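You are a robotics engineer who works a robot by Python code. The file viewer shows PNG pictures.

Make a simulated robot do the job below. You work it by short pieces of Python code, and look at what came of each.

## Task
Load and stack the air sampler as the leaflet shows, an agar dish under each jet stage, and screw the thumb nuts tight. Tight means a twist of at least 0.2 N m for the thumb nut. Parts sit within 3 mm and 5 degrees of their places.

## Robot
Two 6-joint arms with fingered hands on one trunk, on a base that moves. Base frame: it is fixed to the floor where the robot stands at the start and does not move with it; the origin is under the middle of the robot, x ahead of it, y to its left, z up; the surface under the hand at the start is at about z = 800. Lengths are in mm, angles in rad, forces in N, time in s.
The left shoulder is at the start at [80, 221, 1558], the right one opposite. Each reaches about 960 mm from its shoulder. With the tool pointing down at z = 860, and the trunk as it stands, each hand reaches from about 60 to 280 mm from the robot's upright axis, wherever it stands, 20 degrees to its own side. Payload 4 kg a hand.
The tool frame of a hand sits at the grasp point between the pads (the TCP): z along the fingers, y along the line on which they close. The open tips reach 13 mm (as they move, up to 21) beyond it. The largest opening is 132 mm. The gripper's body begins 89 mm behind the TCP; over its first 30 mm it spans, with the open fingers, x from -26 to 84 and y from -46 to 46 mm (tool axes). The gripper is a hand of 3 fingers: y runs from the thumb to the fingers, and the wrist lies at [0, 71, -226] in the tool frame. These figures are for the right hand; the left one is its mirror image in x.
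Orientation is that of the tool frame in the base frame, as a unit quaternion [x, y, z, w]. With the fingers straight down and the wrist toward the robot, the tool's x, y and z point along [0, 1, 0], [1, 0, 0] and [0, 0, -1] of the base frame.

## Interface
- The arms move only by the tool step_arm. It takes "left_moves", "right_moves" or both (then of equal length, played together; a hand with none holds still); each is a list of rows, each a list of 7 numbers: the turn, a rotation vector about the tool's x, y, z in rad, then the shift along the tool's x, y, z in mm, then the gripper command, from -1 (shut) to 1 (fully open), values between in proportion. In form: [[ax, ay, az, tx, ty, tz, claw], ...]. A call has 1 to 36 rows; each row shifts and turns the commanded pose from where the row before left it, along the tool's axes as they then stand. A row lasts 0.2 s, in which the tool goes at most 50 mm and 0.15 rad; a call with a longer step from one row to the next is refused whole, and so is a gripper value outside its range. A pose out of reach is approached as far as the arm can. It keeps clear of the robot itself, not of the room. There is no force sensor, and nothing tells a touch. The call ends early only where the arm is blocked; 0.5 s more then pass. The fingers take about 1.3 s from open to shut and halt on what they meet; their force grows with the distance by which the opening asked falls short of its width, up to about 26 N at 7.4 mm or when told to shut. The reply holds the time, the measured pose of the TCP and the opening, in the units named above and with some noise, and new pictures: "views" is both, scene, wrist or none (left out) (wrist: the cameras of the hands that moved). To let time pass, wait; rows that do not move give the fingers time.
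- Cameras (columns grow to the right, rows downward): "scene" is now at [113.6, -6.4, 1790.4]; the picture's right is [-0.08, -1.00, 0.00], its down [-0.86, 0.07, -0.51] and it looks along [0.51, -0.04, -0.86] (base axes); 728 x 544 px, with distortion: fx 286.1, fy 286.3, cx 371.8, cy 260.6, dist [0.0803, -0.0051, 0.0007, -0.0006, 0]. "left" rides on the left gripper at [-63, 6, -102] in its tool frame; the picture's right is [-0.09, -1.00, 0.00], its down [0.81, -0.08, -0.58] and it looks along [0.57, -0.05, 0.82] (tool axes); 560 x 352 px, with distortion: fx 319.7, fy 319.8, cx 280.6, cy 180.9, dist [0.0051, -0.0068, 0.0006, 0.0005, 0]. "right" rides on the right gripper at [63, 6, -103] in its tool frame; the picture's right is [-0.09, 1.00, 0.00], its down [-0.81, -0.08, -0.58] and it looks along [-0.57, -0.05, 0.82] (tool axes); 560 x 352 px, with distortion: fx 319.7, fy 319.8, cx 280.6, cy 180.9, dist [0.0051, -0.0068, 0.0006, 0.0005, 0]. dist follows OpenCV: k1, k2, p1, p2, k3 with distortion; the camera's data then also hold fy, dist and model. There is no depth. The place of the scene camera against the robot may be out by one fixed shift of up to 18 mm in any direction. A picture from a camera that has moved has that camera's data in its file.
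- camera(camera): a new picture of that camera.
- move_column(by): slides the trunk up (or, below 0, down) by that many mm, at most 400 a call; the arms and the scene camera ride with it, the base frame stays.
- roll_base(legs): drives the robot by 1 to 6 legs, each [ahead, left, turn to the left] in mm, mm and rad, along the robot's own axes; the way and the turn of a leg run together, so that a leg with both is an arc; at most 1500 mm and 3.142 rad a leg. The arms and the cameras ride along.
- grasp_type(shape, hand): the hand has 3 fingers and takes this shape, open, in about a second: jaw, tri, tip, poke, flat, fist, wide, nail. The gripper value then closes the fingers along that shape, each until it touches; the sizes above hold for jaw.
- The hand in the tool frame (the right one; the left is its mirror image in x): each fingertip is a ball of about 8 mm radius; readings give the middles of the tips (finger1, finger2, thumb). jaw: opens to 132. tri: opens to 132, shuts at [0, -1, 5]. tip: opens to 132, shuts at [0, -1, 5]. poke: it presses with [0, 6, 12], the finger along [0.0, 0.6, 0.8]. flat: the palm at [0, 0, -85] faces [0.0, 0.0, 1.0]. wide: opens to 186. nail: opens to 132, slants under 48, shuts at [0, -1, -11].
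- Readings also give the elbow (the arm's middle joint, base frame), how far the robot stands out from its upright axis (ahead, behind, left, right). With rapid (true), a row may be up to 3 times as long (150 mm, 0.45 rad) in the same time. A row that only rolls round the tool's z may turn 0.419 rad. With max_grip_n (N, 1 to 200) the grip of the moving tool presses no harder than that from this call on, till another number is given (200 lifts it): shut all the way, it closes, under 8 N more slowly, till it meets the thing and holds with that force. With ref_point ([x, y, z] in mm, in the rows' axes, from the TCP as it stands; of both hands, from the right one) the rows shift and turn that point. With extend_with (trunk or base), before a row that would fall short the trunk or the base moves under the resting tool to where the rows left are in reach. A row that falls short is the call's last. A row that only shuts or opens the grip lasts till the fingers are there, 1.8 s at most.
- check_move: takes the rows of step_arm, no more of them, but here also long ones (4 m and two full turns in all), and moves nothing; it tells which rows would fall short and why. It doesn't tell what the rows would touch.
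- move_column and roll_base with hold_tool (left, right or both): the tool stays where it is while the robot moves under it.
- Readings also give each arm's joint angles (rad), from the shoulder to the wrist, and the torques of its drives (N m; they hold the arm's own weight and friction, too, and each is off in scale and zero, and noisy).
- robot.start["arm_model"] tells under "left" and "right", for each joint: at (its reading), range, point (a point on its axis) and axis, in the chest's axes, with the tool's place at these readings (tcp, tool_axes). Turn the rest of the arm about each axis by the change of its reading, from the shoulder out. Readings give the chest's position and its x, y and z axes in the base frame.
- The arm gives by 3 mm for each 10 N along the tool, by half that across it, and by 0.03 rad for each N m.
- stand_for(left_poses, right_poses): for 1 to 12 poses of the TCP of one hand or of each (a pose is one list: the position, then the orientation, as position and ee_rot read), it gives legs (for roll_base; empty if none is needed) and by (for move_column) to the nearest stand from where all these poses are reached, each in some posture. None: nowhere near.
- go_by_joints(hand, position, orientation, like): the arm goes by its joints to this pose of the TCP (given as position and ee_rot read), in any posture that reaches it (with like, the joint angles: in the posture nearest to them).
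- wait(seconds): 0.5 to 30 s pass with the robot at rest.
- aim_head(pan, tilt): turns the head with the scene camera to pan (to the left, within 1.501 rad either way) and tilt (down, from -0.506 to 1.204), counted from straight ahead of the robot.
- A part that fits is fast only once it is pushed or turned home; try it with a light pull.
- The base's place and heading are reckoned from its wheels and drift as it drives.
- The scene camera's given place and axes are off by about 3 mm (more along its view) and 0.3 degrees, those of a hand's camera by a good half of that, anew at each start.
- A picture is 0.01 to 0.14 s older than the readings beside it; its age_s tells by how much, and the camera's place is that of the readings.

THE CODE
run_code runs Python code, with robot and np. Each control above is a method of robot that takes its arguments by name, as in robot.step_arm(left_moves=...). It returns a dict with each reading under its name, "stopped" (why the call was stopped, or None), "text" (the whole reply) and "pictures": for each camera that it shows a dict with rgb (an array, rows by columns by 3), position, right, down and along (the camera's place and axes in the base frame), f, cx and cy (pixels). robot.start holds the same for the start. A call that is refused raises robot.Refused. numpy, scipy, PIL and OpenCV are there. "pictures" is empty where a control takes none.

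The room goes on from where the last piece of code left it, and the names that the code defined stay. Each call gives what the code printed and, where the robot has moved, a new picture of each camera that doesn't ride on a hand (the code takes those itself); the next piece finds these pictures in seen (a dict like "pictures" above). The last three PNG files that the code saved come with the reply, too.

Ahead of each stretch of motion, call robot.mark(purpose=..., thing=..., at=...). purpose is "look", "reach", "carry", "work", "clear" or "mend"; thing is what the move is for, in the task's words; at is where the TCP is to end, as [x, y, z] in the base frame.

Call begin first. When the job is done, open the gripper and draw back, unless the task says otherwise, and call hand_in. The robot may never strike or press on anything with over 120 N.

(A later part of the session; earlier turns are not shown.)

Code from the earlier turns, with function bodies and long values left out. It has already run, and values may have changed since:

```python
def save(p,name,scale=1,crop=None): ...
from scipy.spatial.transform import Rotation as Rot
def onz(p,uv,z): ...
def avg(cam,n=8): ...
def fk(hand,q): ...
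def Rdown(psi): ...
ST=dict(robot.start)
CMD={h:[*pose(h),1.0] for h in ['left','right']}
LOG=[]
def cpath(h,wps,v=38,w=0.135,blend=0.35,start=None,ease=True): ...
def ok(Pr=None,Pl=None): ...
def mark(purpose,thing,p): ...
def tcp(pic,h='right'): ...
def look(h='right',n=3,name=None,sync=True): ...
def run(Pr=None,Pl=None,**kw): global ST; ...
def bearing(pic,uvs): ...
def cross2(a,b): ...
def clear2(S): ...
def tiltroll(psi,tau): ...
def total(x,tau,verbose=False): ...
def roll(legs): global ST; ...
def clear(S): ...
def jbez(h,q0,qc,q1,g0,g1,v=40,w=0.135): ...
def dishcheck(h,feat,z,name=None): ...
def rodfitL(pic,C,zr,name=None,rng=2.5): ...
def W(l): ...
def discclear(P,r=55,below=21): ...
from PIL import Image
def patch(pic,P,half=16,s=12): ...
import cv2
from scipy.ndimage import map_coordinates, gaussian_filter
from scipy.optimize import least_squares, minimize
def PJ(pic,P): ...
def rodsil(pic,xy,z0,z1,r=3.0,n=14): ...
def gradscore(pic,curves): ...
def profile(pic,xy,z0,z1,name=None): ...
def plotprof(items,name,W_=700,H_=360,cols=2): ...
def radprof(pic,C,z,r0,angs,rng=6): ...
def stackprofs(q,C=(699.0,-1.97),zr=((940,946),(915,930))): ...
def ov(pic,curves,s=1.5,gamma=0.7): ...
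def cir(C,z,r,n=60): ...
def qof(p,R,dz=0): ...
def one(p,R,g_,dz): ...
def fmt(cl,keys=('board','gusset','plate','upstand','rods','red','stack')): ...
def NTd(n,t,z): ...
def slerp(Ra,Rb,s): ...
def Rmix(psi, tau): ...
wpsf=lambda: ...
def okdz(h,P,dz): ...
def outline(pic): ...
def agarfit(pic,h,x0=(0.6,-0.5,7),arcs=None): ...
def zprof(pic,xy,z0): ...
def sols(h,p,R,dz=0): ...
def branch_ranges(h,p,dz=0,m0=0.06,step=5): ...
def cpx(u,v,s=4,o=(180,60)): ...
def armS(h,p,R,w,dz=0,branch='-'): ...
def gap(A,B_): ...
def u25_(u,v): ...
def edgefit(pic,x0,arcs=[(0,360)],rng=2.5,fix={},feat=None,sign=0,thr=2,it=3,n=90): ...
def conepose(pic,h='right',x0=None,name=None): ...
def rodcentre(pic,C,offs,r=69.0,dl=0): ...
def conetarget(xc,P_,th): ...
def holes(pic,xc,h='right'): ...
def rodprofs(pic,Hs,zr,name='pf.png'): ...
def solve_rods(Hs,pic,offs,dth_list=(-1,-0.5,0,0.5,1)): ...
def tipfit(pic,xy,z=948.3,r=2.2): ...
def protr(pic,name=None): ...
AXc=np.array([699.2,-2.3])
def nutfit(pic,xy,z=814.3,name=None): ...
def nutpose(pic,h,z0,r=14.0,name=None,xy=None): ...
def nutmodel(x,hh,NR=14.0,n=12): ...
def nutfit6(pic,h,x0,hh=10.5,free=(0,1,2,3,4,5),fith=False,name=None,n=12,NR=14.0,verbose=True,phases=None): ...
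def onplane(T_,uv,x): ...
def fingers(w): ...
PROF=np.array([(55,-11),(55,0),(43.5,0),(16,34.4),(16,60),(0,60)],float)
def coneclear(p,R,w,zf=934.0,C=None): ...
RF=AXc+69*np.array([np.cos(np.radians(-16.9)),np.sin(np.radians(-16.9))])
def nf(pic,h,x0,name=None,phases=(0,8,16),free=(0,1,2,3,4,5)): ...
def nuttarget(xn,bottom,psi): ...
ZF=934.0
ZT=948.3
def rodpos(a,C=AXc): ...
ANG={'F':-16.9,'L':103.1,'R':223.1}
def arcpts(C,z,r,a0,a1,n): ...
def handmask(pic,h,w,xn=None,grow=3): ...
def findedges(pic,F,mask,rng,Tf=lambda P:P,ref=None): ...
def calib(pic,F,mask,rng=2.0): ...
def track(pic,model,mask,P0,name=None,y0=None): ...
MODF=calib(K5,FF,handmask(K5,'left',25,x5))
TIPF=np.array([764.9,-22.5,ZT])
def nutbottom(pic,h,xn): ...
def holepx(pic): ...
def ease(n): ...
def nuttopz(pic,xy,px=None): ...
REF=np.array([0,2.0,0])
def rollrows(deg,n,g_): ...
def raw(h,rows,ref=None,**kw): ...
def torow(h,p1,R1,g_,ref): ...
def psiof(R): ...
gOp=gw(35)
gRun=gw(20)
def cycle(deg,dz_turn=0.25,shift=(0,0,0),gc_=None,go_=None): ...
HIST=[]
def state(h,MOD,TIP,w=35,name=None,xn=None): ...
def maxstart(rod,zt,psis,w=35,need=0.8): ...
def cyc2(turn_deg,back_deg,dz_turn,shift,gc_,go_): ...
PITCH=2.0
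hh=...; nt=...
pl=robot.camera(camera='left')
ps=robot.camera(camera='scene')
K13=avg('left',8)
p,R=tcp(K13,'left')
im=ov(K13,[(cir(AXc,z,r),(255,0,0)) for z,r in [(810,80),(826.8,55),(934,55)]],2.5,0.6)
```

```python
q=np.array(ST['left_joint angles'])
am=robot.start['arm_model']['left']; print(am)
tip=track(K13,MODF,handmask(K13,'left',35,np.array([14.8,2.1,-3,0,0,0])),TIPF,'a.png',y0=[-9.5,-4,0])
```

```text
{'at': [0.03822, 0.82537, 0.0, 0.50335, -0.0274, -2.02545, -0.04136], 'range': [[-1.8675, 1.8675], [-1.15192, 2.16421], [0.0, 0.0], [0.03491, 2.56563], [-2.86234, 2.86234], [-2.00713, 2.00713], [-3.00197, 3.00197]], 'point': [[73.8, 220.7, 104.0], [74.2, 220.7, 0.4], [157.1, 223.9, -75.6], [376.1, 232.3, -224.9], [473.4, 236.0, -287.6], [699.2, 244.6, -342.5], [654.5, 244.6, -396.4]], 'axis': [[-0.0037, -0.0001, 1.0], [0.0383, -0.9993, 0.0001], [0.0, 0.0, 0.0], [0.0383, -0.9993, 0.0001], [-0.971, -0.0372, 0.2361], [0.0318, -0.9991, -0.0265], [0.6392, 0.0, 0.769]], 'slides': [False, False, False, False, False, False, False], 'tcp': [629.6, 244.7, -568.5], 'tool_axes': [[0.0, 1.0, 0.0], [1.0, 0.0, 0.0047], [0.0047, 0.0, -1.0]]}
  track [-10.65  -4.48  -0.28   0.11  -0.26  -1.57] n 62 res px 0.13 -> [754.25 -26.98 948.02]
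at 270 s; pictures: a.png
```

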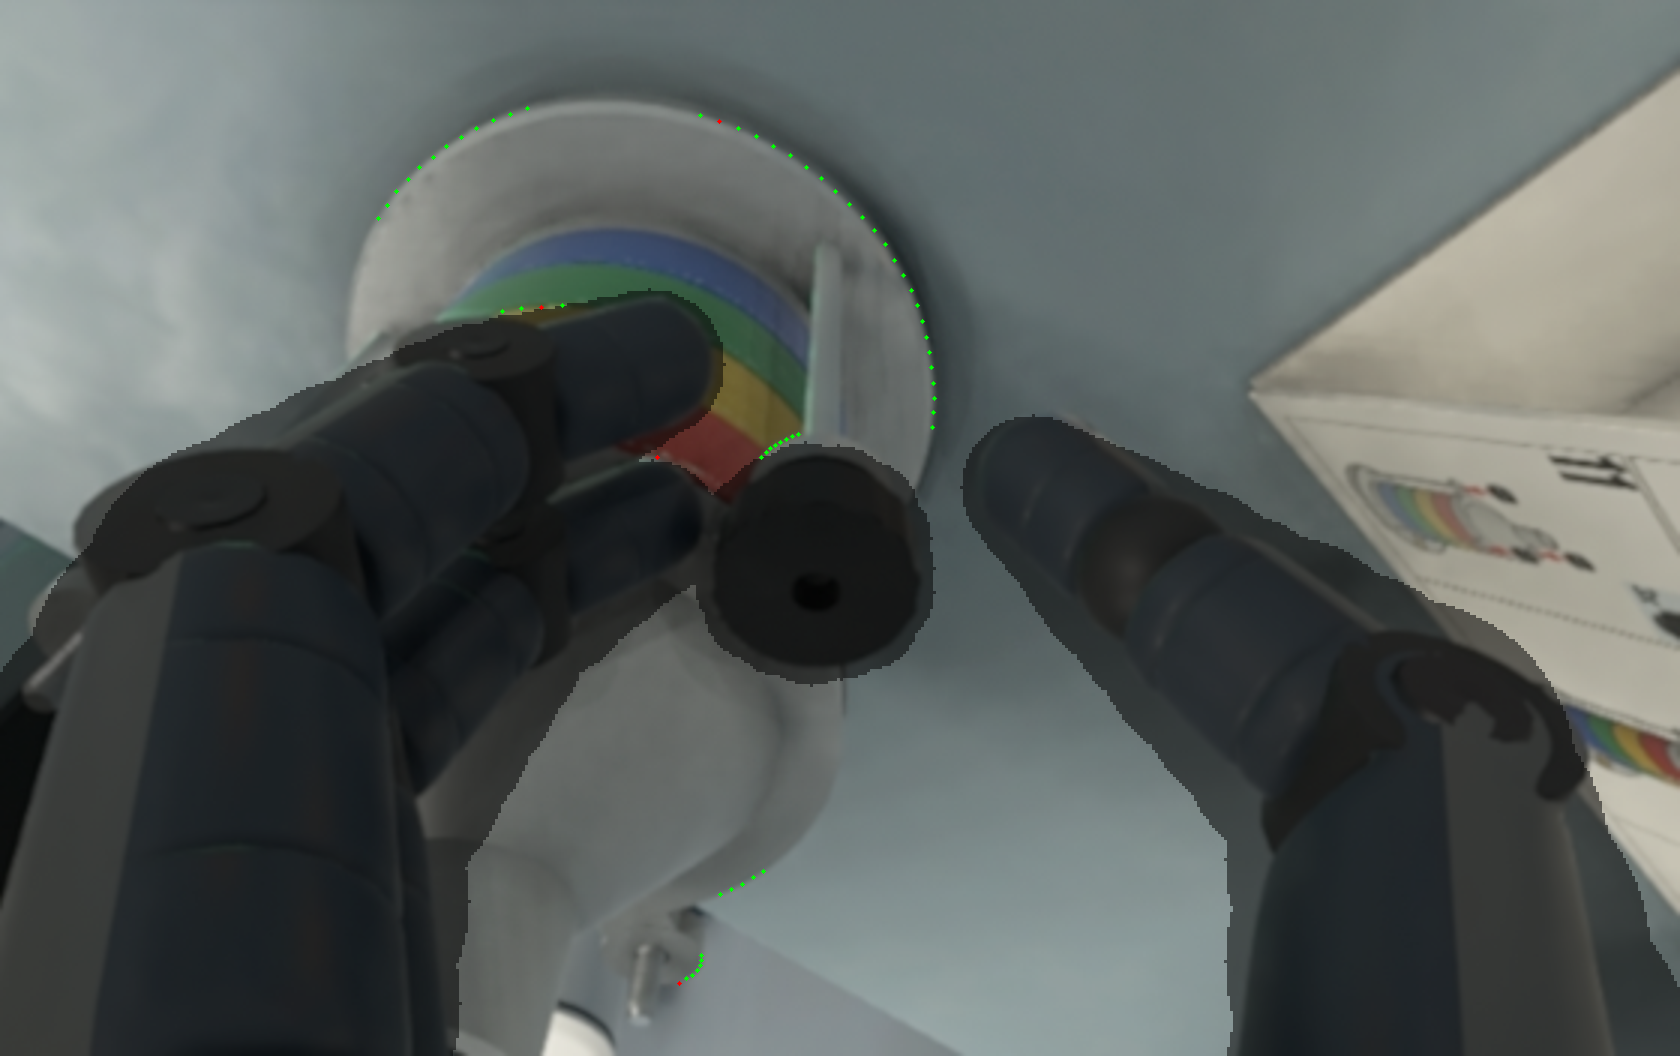

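```python
im=gaussian_filter(K13['rgb'].astype(float).mean(2),0.7)
def holepx2(pic,u0,rx=14,ry=12):
    from scipy.ndimage import label
    im=gaussian_filter(pic['rgb'].astype(float).mean(2),0.7); x0,y0=int(u0[0]),int(u0[1]); sub=im[y0-ry:y0+ry+1,x0-rx:x0+rx+1]
    lo=sub.min(); hi=np.median(sub); w=np.clip((lo+hi)/2+0.25*(hi-lo)-sub,0,0.5*(hi-lo))
    L_,n_=label(w>0); k=L_[np.unravel_index(sub.argmin(),sub.shape)]; w=w*(L_==k)
    yy,xx=np.mgrid[y0-ry:y0+ry+1,x0-rx:x0+rx+1]; return np.round([(w*xx).sum()/w.sum(),(w*yy).sum()/w.sum()],2)
u=holepx2(K13,(272,197)); z,e=nuttopz(K13,tip,u); print(u,z-tip[2],e)
def jac(h,q,pt_tool):
    p,R,_=fk(h,q); J=[]
    for i in range(7):
        d=np.zeros(7); d[i]=1e-4; p2,R2,_=fk(h,q+d)
        J.append(np.r_[R.T@((p2+R2@pt_tool)-(p+R@pt_tool))/1e-4/1000, Rot.from_matrix(R.T@R2).as_rotvec()/1e-4])
    return np.array(J)
dt=np.array([-1.57,3.77,2.29,8.68,0.81,-0.02,1.16])-np.array([1,4.5,1.5,9.2,-0.3,0.5,0.3])
J=jac('left',q,np.array([12,20,5.])); print(np.round(J,3))
F,res,_,_=np.linalg.lstsq(J[:,:3],dt,rcond=None); print('force by hand (tool axes)',F,'resid',dt-J[:,:3]@F)
r=robot.camera(camera='left'); print([k for k in r])
save(K13,'a.png',6,(150,110,380,260))
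im=Image.open('a.png'); a=np.array(im)/255.; Image.fromarray((255*a**0.5).astype(np.uint8)).save('a.png')
```

```text
[271.45 197.29] 3.593694056777281 0.4770760393903273
[[-0.28  0.12  0.   -0.    0.   -1.  ]
 [-0.32 -0.54 -0.3   0.86 -0.52 -0.  ]
 [ 0.    0.    0.    0.    0.    0.  ]
 [-0.13 -0.22 -0.38  0.86 -0.52 -0.  ]
 [ 0.2  -0.12 -0.04  0.52  0.86  0.03]
 [-0.13 -0.19 -0.04  0.79 -0.47 -0.39]
 [ 0.11 -0.01 -0.01 -0.    0.64 -0.77]]
force by hand (tool axes) [ 6.68 -2.83  0.63] resid [-0.37  0.1   0.79 -0.01 -0.53 -0.18  0.11]
['stopped', 'text', 'taken', 'pictures']
at 270 s; pictures: a.png
```

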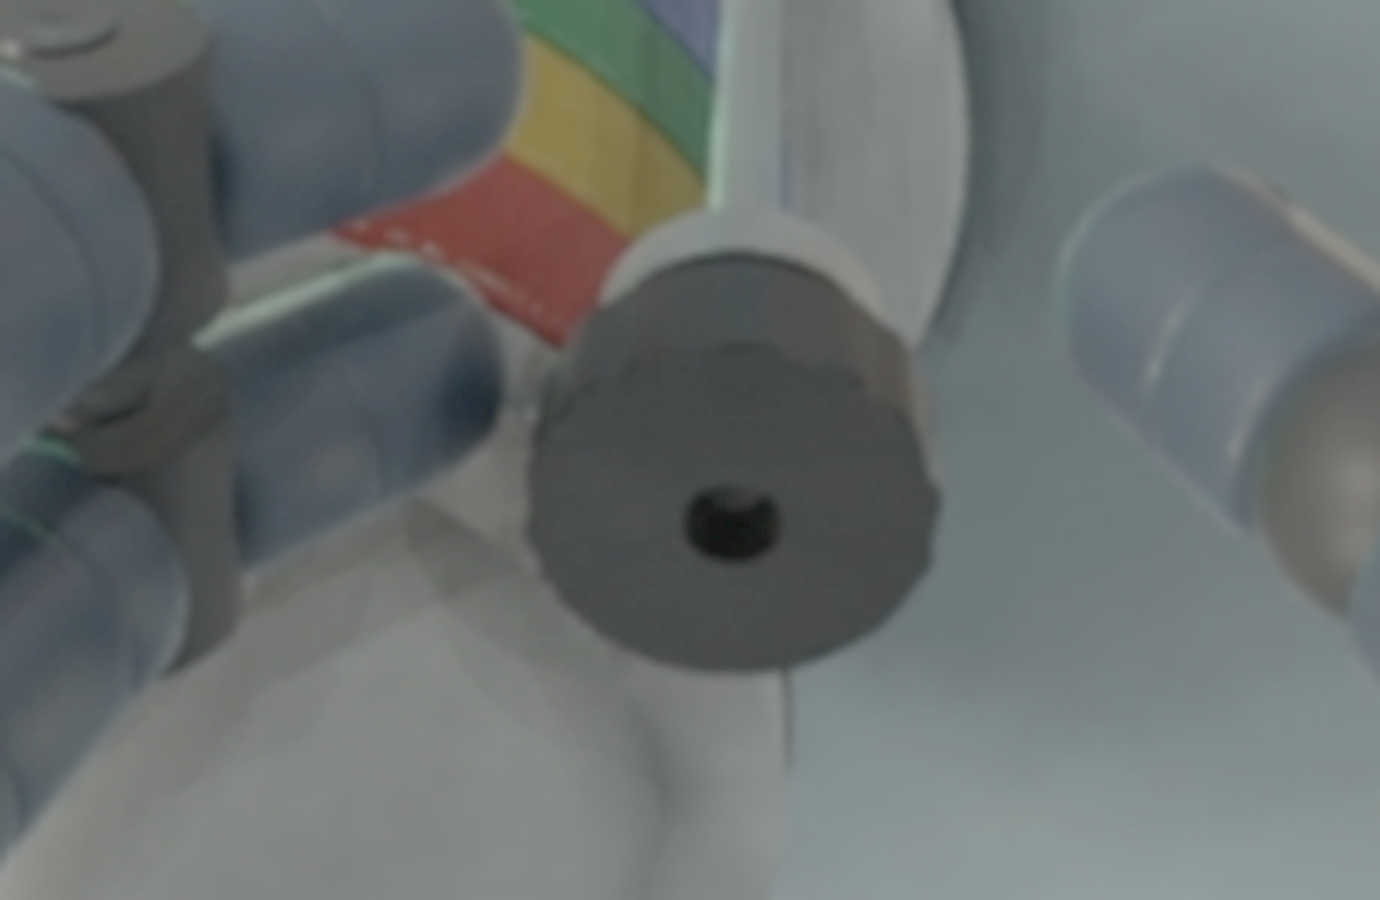

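```python
for l in LOG[-32:]:
    print(l['time'],l['left_position'],round(psiof(Rot.from_quat(l['left_ee_rot']).as_matrix())),l['left_joint torques'])
C2=np.array([690.0,-5.0]); C2=tip[:2]-69*np.array([np.cos(np.radians(-16.9-1.8)),np.sin(np.radians(-16.9-1.8))]); print(C2)
p,R=tcp(K13,'left')
cur=[(cir(C2,934,55),(255,0,0)),(cir(C2,934,43.5),(255,255,0)),(cir(tip,934,11),(255,0,0)),(cir(C2,968.4,16),(0,255,0)),(cir(C2,994,16),(0,255,0)),(cir(tip,951.7,13.7),(0,255,255)),(cir(tip,940.3,13.7),(0,255,255))]
for f_ in ST['left_fingertips']:
    c=p+R@np.array(f_); cur.append((cir(c,c[2],8),(255,0,255)))
im=ov(K13,cur,4,0.5); Image.fromarray(im[350:1408,200:1500]).save('a.png'); print(PROF)
```

```text
170.6 [699.6, -2.8, 915.1] 66 [0.33, 5.72, 1.79, 8.29, -0.15, 0.51, 0.16]
171.6 [698.5, -1.4, 914.6] 66 [1.57, 3.63, 2.42, 8.51, -0.01, 0.17, 0.46]
172.5 [698.4, -1.2, 914.2] 66 [0.77, 4.39, 2.08, 9.21, -0.06, 0.33, 0.24]
173.8 [698.3, -0.5, 969.9] 66 [0.81, 6.47, 1.51, 9.68, -0.15, 0.26, 0.34]
177.2 [1023.4, -126.9, 871.2] 95 [0.6, 22.77, 2.77, 8.6, -0.18, 0.46, 0.32]
179.5 [1017.7, -128.8, 816.4] 95 [0.3, 23.3, 1.42, 9.3, -0.2, 0.38, 0.28]
180.3 [1017.8, -128.8, 816.3] 95 [1.25, 24.34, 2.49, 8.05, -0.27, 0.38, 0.42]
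181.6 [1012.7, -123.4, 854.5] 95 [0.32, 23.76, 1.72, 9.63, -0.13, 0.32, 0.32]
185.6 [697.4, -0.5, 938.8] 66 [1.26, 5.21, 2.44, 9.78, 0.02, 0.3, 0.21]
186.8 [699.4, -2.1, 925.1] 66 [1.77, 4.56, 2.86, 9.71, -0.01, 0.36, 0.25]
187.8 [698.2, -1.3, 916.7] 66 [0.49, 4.85, 2.58, 8.57, -0.36, 0.37, 0.33]
189.1 [698.0, -1.0, 917.2] 66 [0.79, 4.24, 1.78, 8.84, -0.2, 0.36, 0.29]
190.8 [696.7, -1.1, 1012.0] 66 [0.8, 3.41, 0.92, 9.59, -0.21, 0.38, 0.3]
194.2 [698.6, -1.5, 1012.4] 66 [0.88, 4.85, 1.8, 9.24, -0.12, 0.29, 0.36]
196.4 [698.6, -1.6, 1012.5] 66 [0.69, 4.09, 2.45, 9.97, -0.11, 0.37, 0.23]
197.3 [698.6, -1.4, 1012.5] 66 [0.32, 4.14, 1.4, 8.73, -0.26, 0.26, 0.31]
198.6 [698.6, -1.6, 1012.4] 66 [0.46, 5.29, 2.1, 9.24, -0.16, 0.36, 0.33]
203.2 [884.2, 185.5, 929.5] 68 [0.32, 12.54, 1.95, 8.79, -0.17, 0.06, 0.27]
204.5 [884.0, 185.4, 929.5] 68 [0.91, 12.94, 2.38, 7.99, -0.14, 0.05, 0.26]
205.8 [884.0, 185.4, 929.5] 68 [0.71, 13.04, 1.83, 8.64, -0.22, 0.07, 0.29]
207.4 [883.7, 185.6, 929.6] 68 [0.87, 13.75, 1.48, 8.05, -0.11, 0.32, 0.36]
210.1 [884.0, 185.4, 929.6] 68 [0.67, 13.17, 2.36, 8.8, -0.19, -0.01, 0.44]
213.5 [898.1, 25.4, 975.0] 100 [0.82, 12.49, 1.7, 9.7, -0.08, 0.43, 0.41]
215.5 [899.7, 20.9, 834.4] 110 [0.04, 13.11, 2.62, 8.34, -0.22, 0.37, 0.37]
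216.9 [897.4, 21.2, 814.3] 110 [1.45, 12.66, 1.8, 7.48, -0.4, 0.4, 0.25]
217.9 [897.9, 20.8, 814.0] 110 [1.22, 13.5, 2.05, 8.29, -0.26, 0.41, 0.24]
219.3 [898.1, 22.6, 838.4] 110 [0.35, 12.23, 2.72, 9.52, -0.19, 0.32, 0.31]
221.8 [768.2, -24.7, 1000.4] 116 [0.55, 7.59, 2.03, 9.7, -0.34, 0.53, 0.35]
223.4 [768.0, -26.5, 962.3] 116 [1.54, 6.96, 1.85, 9.37, -0.3, 0.53, 0.27]
224.8 [766.3, -24.4, 955.6] 116 [0.78, 6.9, 2.08, 8.57, -0.76, 0.63, 0.17]
225.8 [765.9, -25.0, 950.5] 116 [1.41, 6.32, 1.93, 8.11, -0.88, 0.7, -0.07]
228.7 [763.4, -20.8, 951.2] 30 [-0.56, 11.96, 2.43, 7.87, 0.04, 0.92, -0.19]
[688.89  -4.86]
[[ 55.  -11. ]
 [ 55.    0. ]
 [ 43.5   0. ]
 [ 16.   34.4]
 [ 16.   60. ]
 [  0.   60. ]]
at 270 s; pictures: a.png
```

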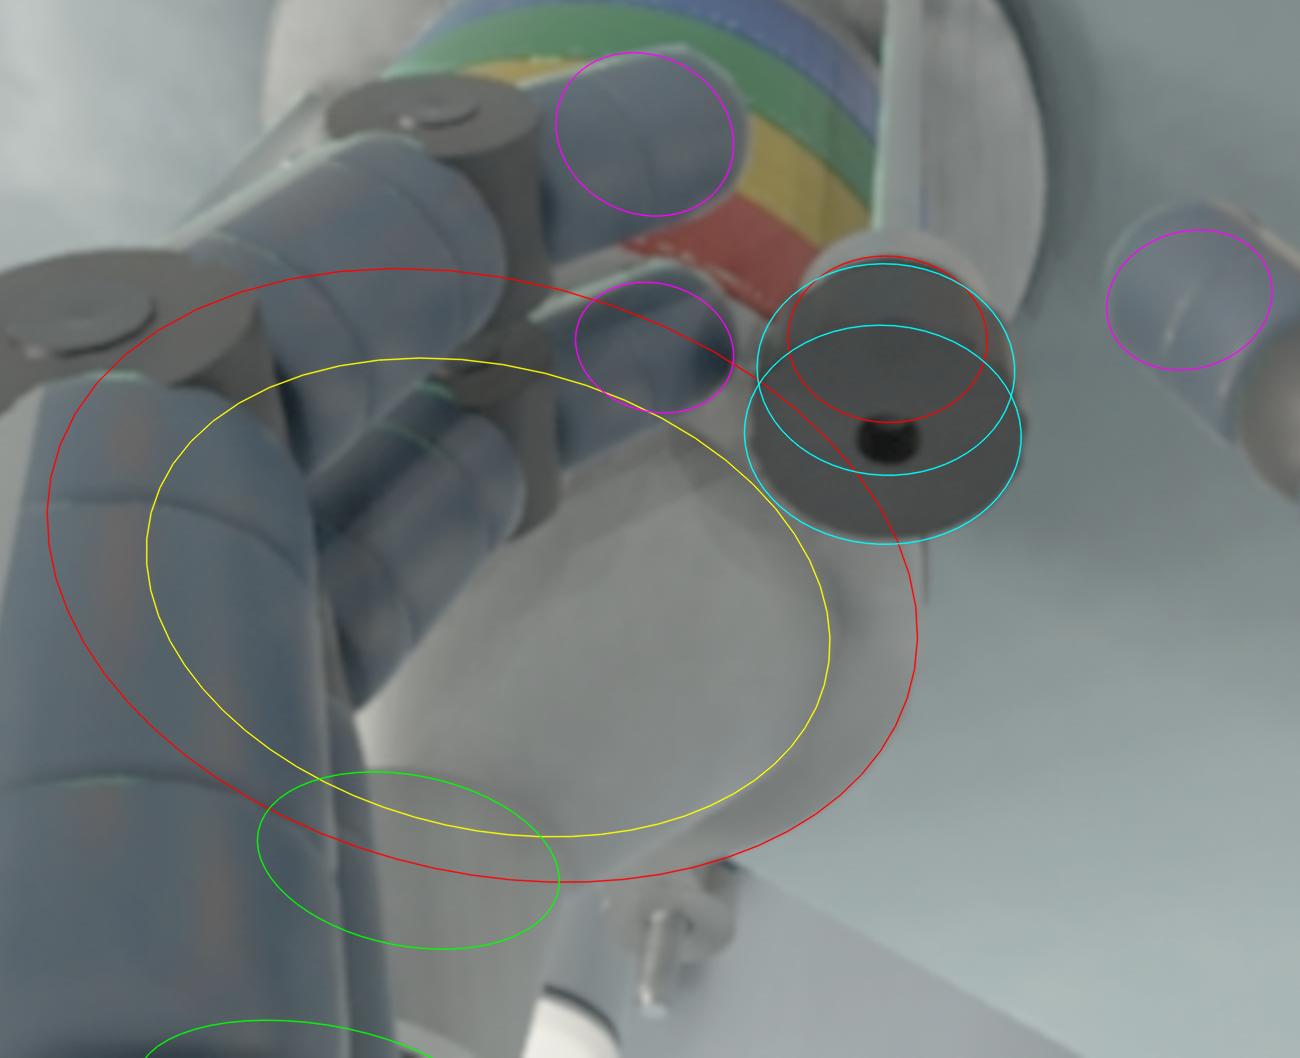

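```python
p0,R0=tcp(K13,'left'); TF=tip.copy(); ztop=z
TH=np.array([0.3,-25.9,3.6])
psiC=88; RC=Rdown(psiC); a0=np.radians(-62)   # start of the orbit, tool axes
def crankpose(c,ztop,R,a,r,above): return np.r_[c[:2],ztop+8+above]+R@np.array([r*np.cos(a),r*np.sin(a),0])-R@TH
ph=crankpose(TF,ztop,RC,a0,9,4); print(ph)
for a in np.radians(np.arange(0,360,45)): print(round(coneclear(crankpose(TF,948,RC,a,9,-3),RC,35,934,C2),1),end=' ')
P=[(p0+[0.5,0.3,2],R0,gOp)]
P+=cpath('left',W([(p0+[0,0,16],Rdown(112),gOp,9),(ph+[0,0,2],RC,gOp,14),(ph,RC,gOp,6)]),start=P[0]); print(len(P))
print([round(coneclear(p,R,35,934,C2),1) for p,R,g in P])
if ok(None,P):
    mark('mend','thumb nut',ph); run(None,P); print(ST['left_joint torques'])
    K14=look('left',6,'a.png',sync=False)
```

```text
[750.95  -8.9  967.21]
10.3 11.1 14.0 16.3 15.9 13.0 10.6 10.3 8
[np.float64(5.8), np.float64(8.3), np.float64(14.2), np.float64(19.1), np.float64(20.0), np.float64(19.8), np.float64(19.5), np.float64(19.0)]
left t 272.0 read [751.3  -7.1 967.1] w 36.6 tips [[-11.7, 26.6, 4.9], [12.5, 25.0, 4.7], [0.3, -26.9, 3.7]]
[1.0, 4.66, 1.69, 8.94, -0.35, 0.28, 0.39]
  left tcp [750.43  -7.99 967.29] off aim [-0.52  0.91  0.08] deg [ 0.1  -0.    0.07]
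at 272 s; pictures: scene, a.png
```

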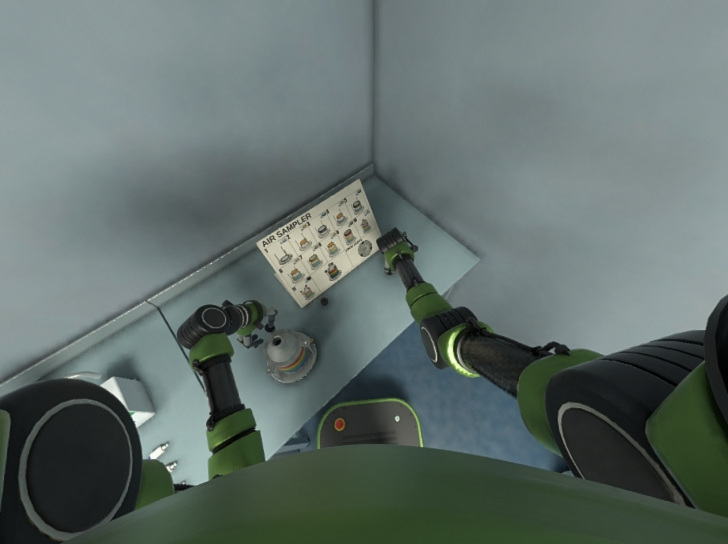

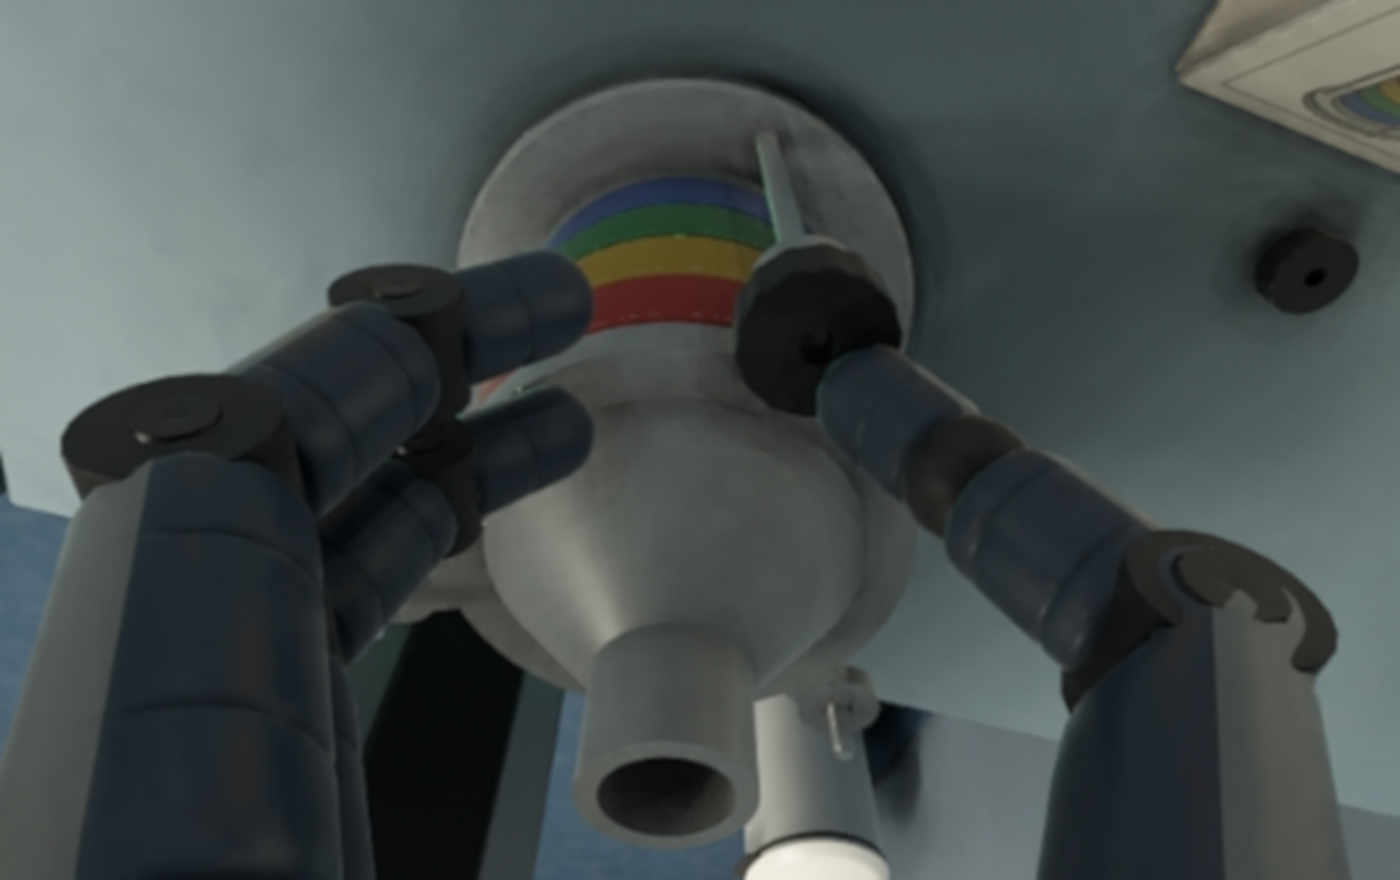

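```python
p,R=tcp(K14,'left'); xn=np.r_[R.T@(np.r_[TF[:2],ztop]-p),0,0,0]; print(xn)
tip=track(K14,MODF,handmask(K14,'left',35,xn),TIPF,None,y0=TF-TIPF)
print(len(MODF[0])); FP=np.array([f[0] for f in MODF[0]]); rr=np.hypot(FP[:,0]-AXc[0],FP[:,1]-AXc[1]); 
for z_ in np.unique(FP[:,2].round(1)): m=FP[:,2].round(1)==z_; print(z_,m.sum(),rr[m].round(1).min(),rr[m].round(1).max())
for nm,x0,arcs,sg in [('spout in',[C2[0],C2[1],994,11.9],[(0,360)],1),('spout out',[C2[0],C2[1],994,16],[(0,360)],0)]:
    print(nm,edgefit(K14,x0,arcs,4,{2:994},sign=sg), edgefit(K14,x0,arcs,4,{3:x0[3]},sign=sg))
a=np.array(Image.fromarray(K14['rgb']).crop((270,70,400,190)).resize((1170,1080),Image.BICUBIC))/255.; Image.fromarray((255*a**0.5).astype(np.uint8)).save('a.png')
```

```text
[ -4.45 -18.88  15.65   0.     0.     0.  ]
  track [-12.07  -1.42  -0.1   -0.1   -0.48   0.73] n 70 res px 0.13 -> [752.83 -23.92 948.2 ]
151
812.0 38 79.7 80.8
874.8 15 54.8 55.1
899.0 23 54.6 55.4
922.7 35 54.4 55.1
928.0 14 65.0 76.6
930.0 6 77.2 81.0
934.0 20 55.5 80.3
spout in (array([689.9 ,  -5.55, 994.  ,  11.49]), 0.102, 90) (array([685.43,  -5.59, 991.26,  11.9 ]), 0.102, 90)
spout out (array([689.96,  -5.44, 994.  ,  15.66]), 0.128, 62) (array([687.26,  -5.46, 992.34,  16.  ]), 0.128, 62)
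at 272 s; pictures: a.png
```

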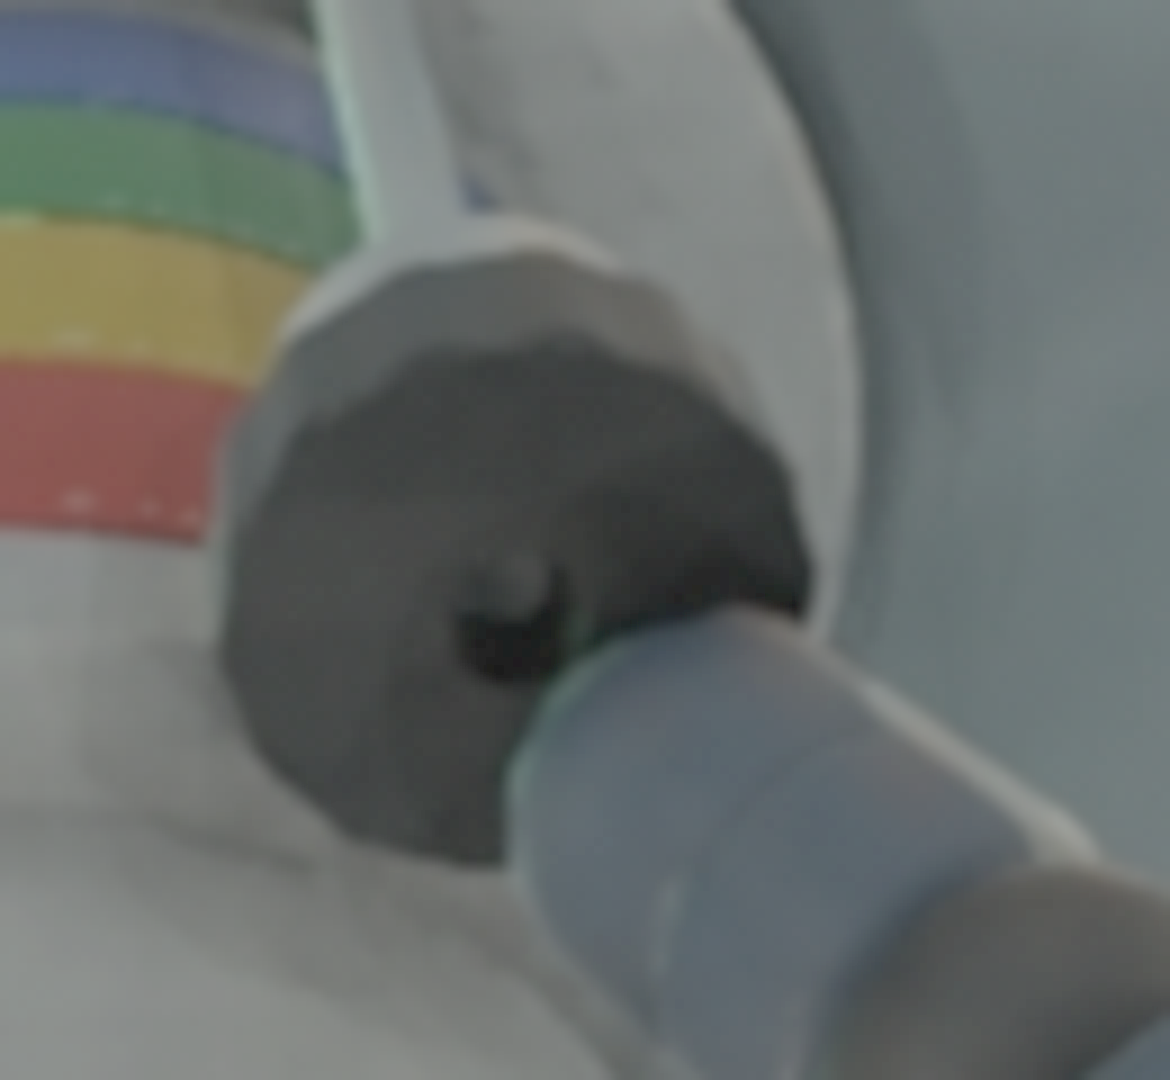

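```python
print(onz(K14,np.array([[326.5,138.6]]),951.7))
def sampfeat(cam,S):
    "S=(x,y,dz,yaw deg): features (P,t,n,id) that face the camera"
    C=np.array(S[:2]); dz=S[2]; a=np.degrees(np.arctan2(cam[1]-C[1],cam[0]-C[0])); D=np.hypot(*(cam[:2]-C)); F=[]
    def add(l,i): F.extend([f+(i,) for f in l])
    hb=np.degrees(np.arccos(min(1,55/max(D,55.1))))-12
    for i,z in enumerate((851,874.6,899,922.6)):
        if hb>5: add(arcpts(C,z+dz,55,a-hb,a+hb,22),i)
    h8=np.degrees(np.arccos(min(1,80/max(D,80.1))))
    add(arcpts(C,812+dz,80,a-100,a+100,60),4)
    add(arcpts(C,993.5+dz,11.6,0,350,30),5)
    for k in range(3):
        r_=rodpos(-16.9+120*k+S[3],C)
        for j,e in enumerate(rodsil({'position':cam},r_,822+dz,915+dz,n=16)):
            for P_ in e: F.append((P_,np.array([0,0,1.]),np.r_[(P_[:2]-r_)/3,0],10+2*k+j))
    return F
def occluded(cam,P_,S,nuts=()):
    t=np.linspace(0.0,1,260)[1:]; X=P_+(cam-P_)*t[:,None]; X=X[(np.linalg.norm(X-P_,axis=1)>5)]; z=X[:,2]-S[2]; r=np.hypot(X[:,0]-S[0],X[:,1]-S[1])
    if (r<np.interp(z,[800,812,812.1,934,934.1,968.4,993,993.1],[78,78,54.5,55.5,43.5,16.5,16.5,-1])).any(): return True
    for k in range(3):
        r_=rodpos(-16.9+120*k+S[3],S[:2]); d=np.hypot(X[:,0]-r_[0],X[:,1]-r_[1]); d2=np.hypot(*(X[:,:2]-(r_*0.85+0.15*np.array(S[:2]))).T)
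        if ((np.minimum(d,d2)<12.5)&(z>926)&(z<935)).any() or ((d<4)&(z<949)).any() and np.hypot(*(P_[:2]-r_))>3.5: return True
        if k in nuts and ((d<15)&(z>935)&(z<957)).any(): return True
    return False
def sampfit(pic,h,S0,w=35,nuts=(0,),name=None,rngs=(4,2.5,1.5),xn=None,verbose=True,mask=None):
    cam=np.array(pic['position'],float); S=np.array(S0,float); mask=handmask(pic,h,w,xn,grow=5) if mask is None else mask
    F=[f for f in sampfeat(cam,S) if not occluded(cam,f[0],S,nuts)]; P0=np.r_[S[:2],934+S[2]]; y=np.zeros(6)
    T=lambda P_,y:(P_-P0)@Rot.from_rotvec(np.radians(y[3:])).as_matrix().T+P0+y[:3]
    for rng in rngs:
        E=findedges(pic,F,mask,rng,lambda P_:T(P_,y)); Pp=np.array([F[e[0]][0] for e in E]); Uo=np.array([e[1] for e in E]); Nn=np.array([e[2] for e in E]); ids=np.array([F[e[0]][3] for e in E])
        res=lambda y: np.r_[((PJ(pic,T(Pp,y))-Uo)*Nn).sum(1)/0.5,(y[2]+S[2])/1.0,y[3:5]/0.3]
        r=least_squares(res,y,loss='soft_l1',f_scale=0.7); y=r.x
    tips=[T(np.r_[rodpos(-16.9+120*k+S[3],S[:2]),948.3+S[2]],y) for k in range(3)]
    S1=S+y[[0,1,2,5]]
    if verbose: print('  sampler',np.round(S1,2),'tilt',np.round(y[3:5],2),{int(i):(int((ids==i).sum()),round(float(np.median(r.fun[:-3][ids==i])*0.5),2)) for i in np.unique(ids)})
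    if name:
        im2=ov(pic,[],2.5,0.7)
        for e,r_ in zip(E,r.fun): cv2.circle(im2,tuple(np.round((e[1]+0.5)*2.5-0.5).astype(int)),2,(0,255,0) if abs(r_)<1 else (255,0,0),-1)
        for t_ in tips: cv2.drawMarker(im2,tuple(np.round((PJ(pic,[t_])[0]+0.5)*2.5-0.5).astype(int)),(255,0,255),cv2.MARKER_CROSS,9)
        Image.fromarray(im2).save(name)
    return S1,tips
S13,t13=sampfit(K13,'left',[689,-5,0,-1.8],name='a.png'); print(np.round(t13,2))
S14,t14=sampfit(K14,'left',[689,-5,0,-1.8],name='b.png'); print(np.round(t14,2))
print(nuttopz(K13,t13[0],u),nuttopz(K14,t14[0],np.array([326.5,138.6])))
```

```text
[[753.09 -26.76 951.7 ]]
  sampler [689.62  -5.72  -0.18  -0.93] tilt [ 0.22 -0.18] {0: (15, -0.26), 1: (6, 0.33), 2: (2, 0.09), 4: (55, 0.03), 10: (14, -0.17), 11: (14, -0.13), 13: (3, 0.14)}
[[755.26 -26.9  948.24]
 [675.02  61.67 948.33]
 [638.43 -52.1  947.78]]
  sampler [687.25  -5.49  -1.31  -1.05] tilt [ 0.1  -0.42] {0: (12, -0.2), 1: (8, 0.49), 2: (6, 0.26), 3: (4, 0.89), 4: (47, -0.08), 5: (30, -0.23), 10: (12, -0.36), 11: (12, -0.28)}
[[752.79 -26.78 947.43]
 [672.74  61.97 947.  ]
 [635.91 -51.73 946.53]]
(952.8151773768742, 0.0867618464484543) (951.1664428394819, 0.08745987952159688)
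at 272 s; pictures: a.png, b.png
```

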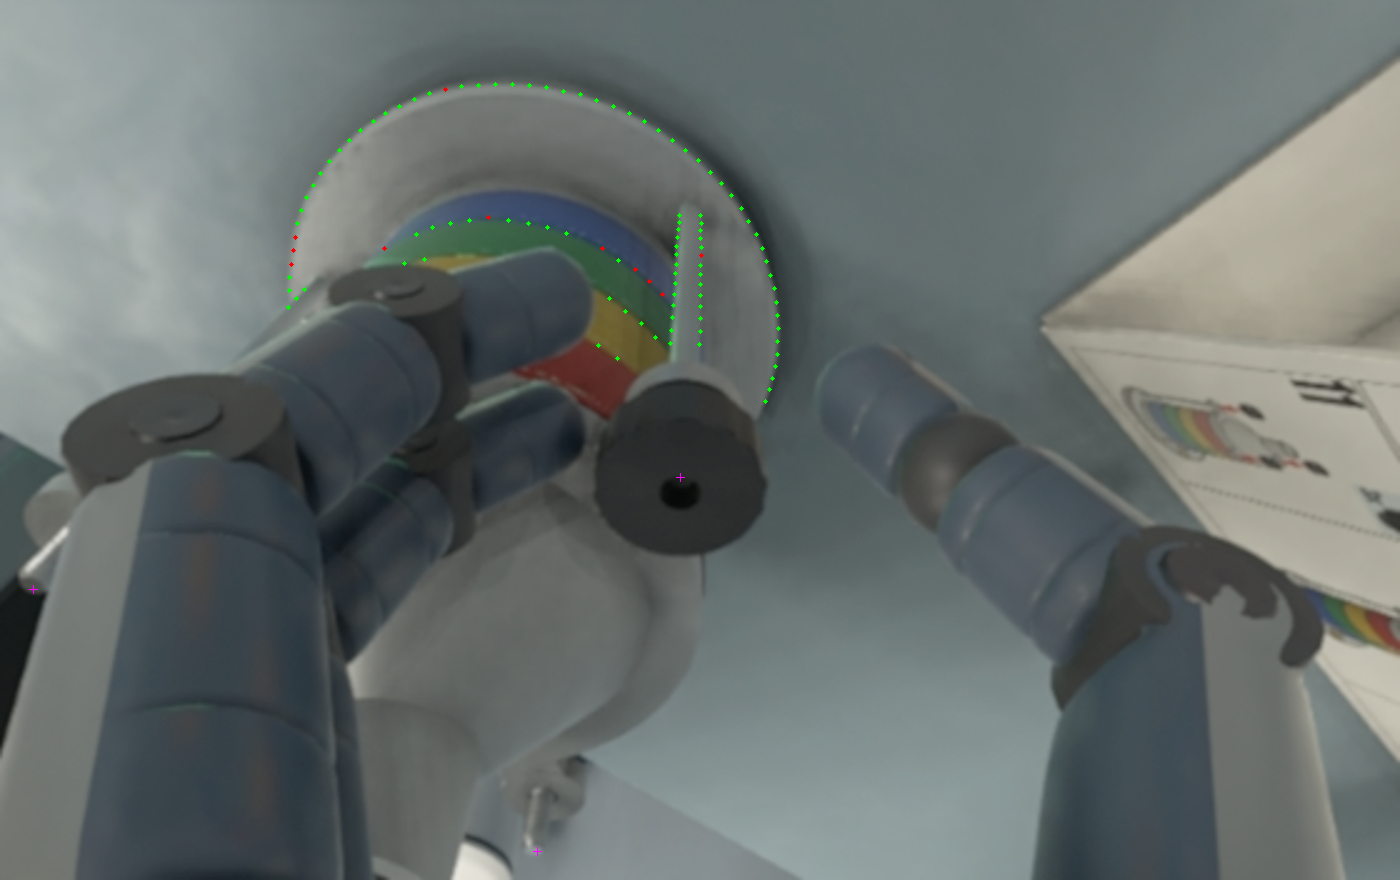

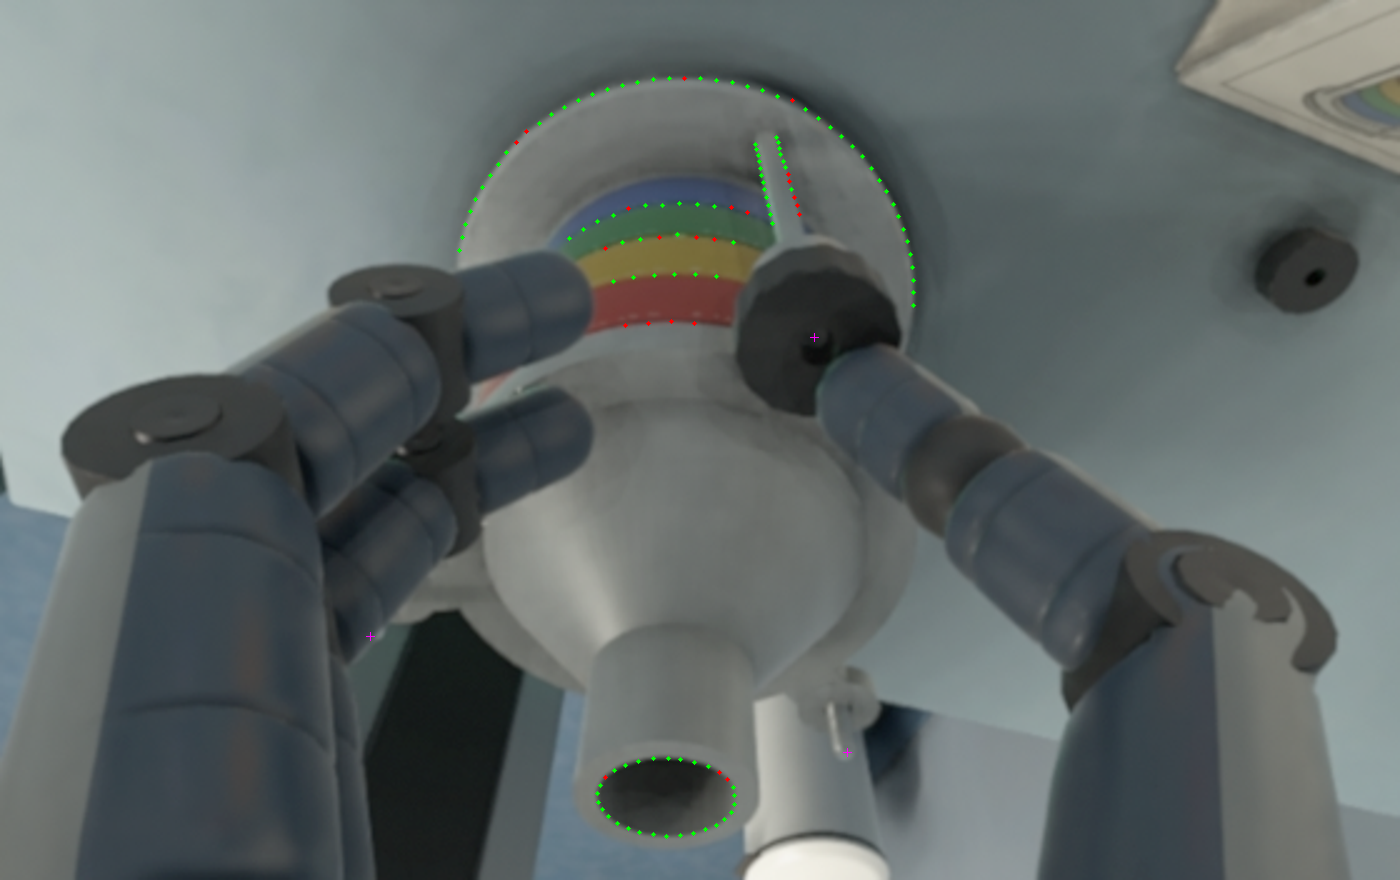

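```python
def nutz(pic,h,tip,z0,w=35,name=None,mask=None):
    cam=np.array(pic['position'],float); a=np.degrees(np.arctan2(cam[1]-tip[1],cam[0]-tip[0])); mask=handmask(pic,h,w,None,grow=2) if mask is None else mask
    F=arcpts(tip,z0,13.35,a+95,a+265,70)+arcpts(tip,z0-11.4,13.35,a-75,a+75,60); grp=np.r_[np.zeros(70),np.ones(60)]; y=np.zeros(3)
    t_=np.array([-np.sin(np.radians(a)),np.cos(np.radians(a)),0])
    for rng in (4,2.5,2):
        T=lambda P_,y=y:P_+[0,0,y[0]]+t_*y[1]
        E=findedges(pic,F,mask,rng,T,[np.ones(3)/3**.5]*len(F)); I=np.array([e[0] for e in E]); Pp=np.array([F[i][0] for i in I]); Np=np.array([F[i][2] for i in I]); Uo=np.array([e[1] for e in E]); Nn=np.array([e[2] for e in E])
        r=least_squares(lambda y:np.r_[((PJ(pic,T(Pp,y)+Np*y[2])-Uo)*Nn).sum(1)/0.6,y[2]/0.05],y,loss='soft_l1'); y=r.x
    print('  nut top over tip',round(z0+y[0]-tip[2],2),'side',round(y[1],2),'dr',round(y[2],2),'n',[int((grp[I]==g_).sum()) for g_ in (0,1)])
    if name:
        im2=ov(pic,[(cir(tip,z0+y[0],13.35),(255,0,0)),(cir(tip,z0+y[0]-11.4,13.35),(0,255,255))],8,0.5)
        for q_ in Uo: cv2.circle(im2,tuple(np.round((q_+0.5)*8-0.5).astype(int)),2,(0,255,0),-1)
        u=(PJ(pic,[tip])[0]*8).astype(int); Image.fromarray(im2[max(0,u[1]-450):u[1]+450,u[0]-500:u[0]+500]).save(name)
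    return z0+y[0]
z13=nutz(K13,'left',t13[0],952); z14=nutz(K14,'left',t14[0],951.2,name='a.png')
def orbit(h,pic,tip,ztop,turns,press,drop,r=9.0,n=12,aend=-62,lead=2):
    "thumb tip round the rod, clockwise from above; relative to the picture just taken"
    p,R=tcp(pic,h); th=np.array(ST[h+'_fingertips'][2],float); th=0.5*(th+TH*[1 if h=='left' else -1,1,1])
    c=R.T@(np.r_[tip[:2],ztop]-p); d=th-c; a1=np.arctan2(d[1],d[0]); r1=np.hypot(*d[:2]); dz=c[2]-(th[2]+8)+press
    a2=np.radians(aend); tot=2*np.pi*turns+((a2-a1+np.pi)%(2*np.pi)-np.pi); N=int(round(tot/2/np.pi*n))
    print('  thumb r',round(r1,1),'angle',round(np.degrees(a1)),'down',round(dz,1),'rows',N+lead)
    X=[np.array([r1*np.cos(a1),r1*np.sin(a1),0])]
    for k in range(1,lead+1): X.append(np.array([r*0.96*np.cos(a1),r*0.96*np.sin(a1),dz*(1-(1-k/lead)**1.5)]))
    for k in range(1,N+1):
        a=a1+tot*k/N; rr=r*(0.96 if k==N else 1); X.append(np.array([rr*np.cos(a),rr*np.sin(a),(dz if lead else dz*min(1,k/3))+drop*k/N]))
    return [[0,0,0,*(b-a),CMD[h][2]] for a,b in zip(X[:-1],X[1:])]
rows=orbit('left',K14,t14[0],z14,1,2.3,0.8,lead=3)
mark('work','thumb nut',CMD['left'][0]-[0,0,7.5]); raw('left',rows)
K15=look('left',6,'b.png',sync=False); S15,t15=sampfit(K15,'left',S14); z15=nutz(K15,'left',t15[0],z14-1,name='c.png')
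```

```text
nut top over tip 4.1 side -0.05 dr 0.02 n [70, 56]
  nut top over tip 4.08 side -0.26 dr 0.01 n [35, 52]
  thumb r 8.3 angle -67 down 6.4 rows 15
left t 275.8 stopped None pos [755.6, -6.4, 966.9] w 35.9 [[-11.7, 26.6, 4.9], [12.5, 25.0, 4.7], [0.7, -24.2, 3.0]] tq [-1.93, -1.59, 2.31, -0.26, 0.02, -0.57, 0.57]
  left tcp [755.58  -7.09 967.17] off aim [5.4  1.74 7.16] deg [-0.52 -0.52  0.24]
  sampler [688.04  -7.25  -0.52   3.73] tilt [-0.08 -0.18] {0: (11, 0.32), 1: (8, 1.05), 2: (5, 0.79), 3: (7, -0.09), 4: (45, -0.17), 5: (30, -0.19), 10: (11, 0.05), 11: (2, 0.4)}
  nut top over tip 3.6 side 0.53 dr 0.02 n [8, 12]
at 276 s; pictures: scene, a.png, b.png, c.png
```

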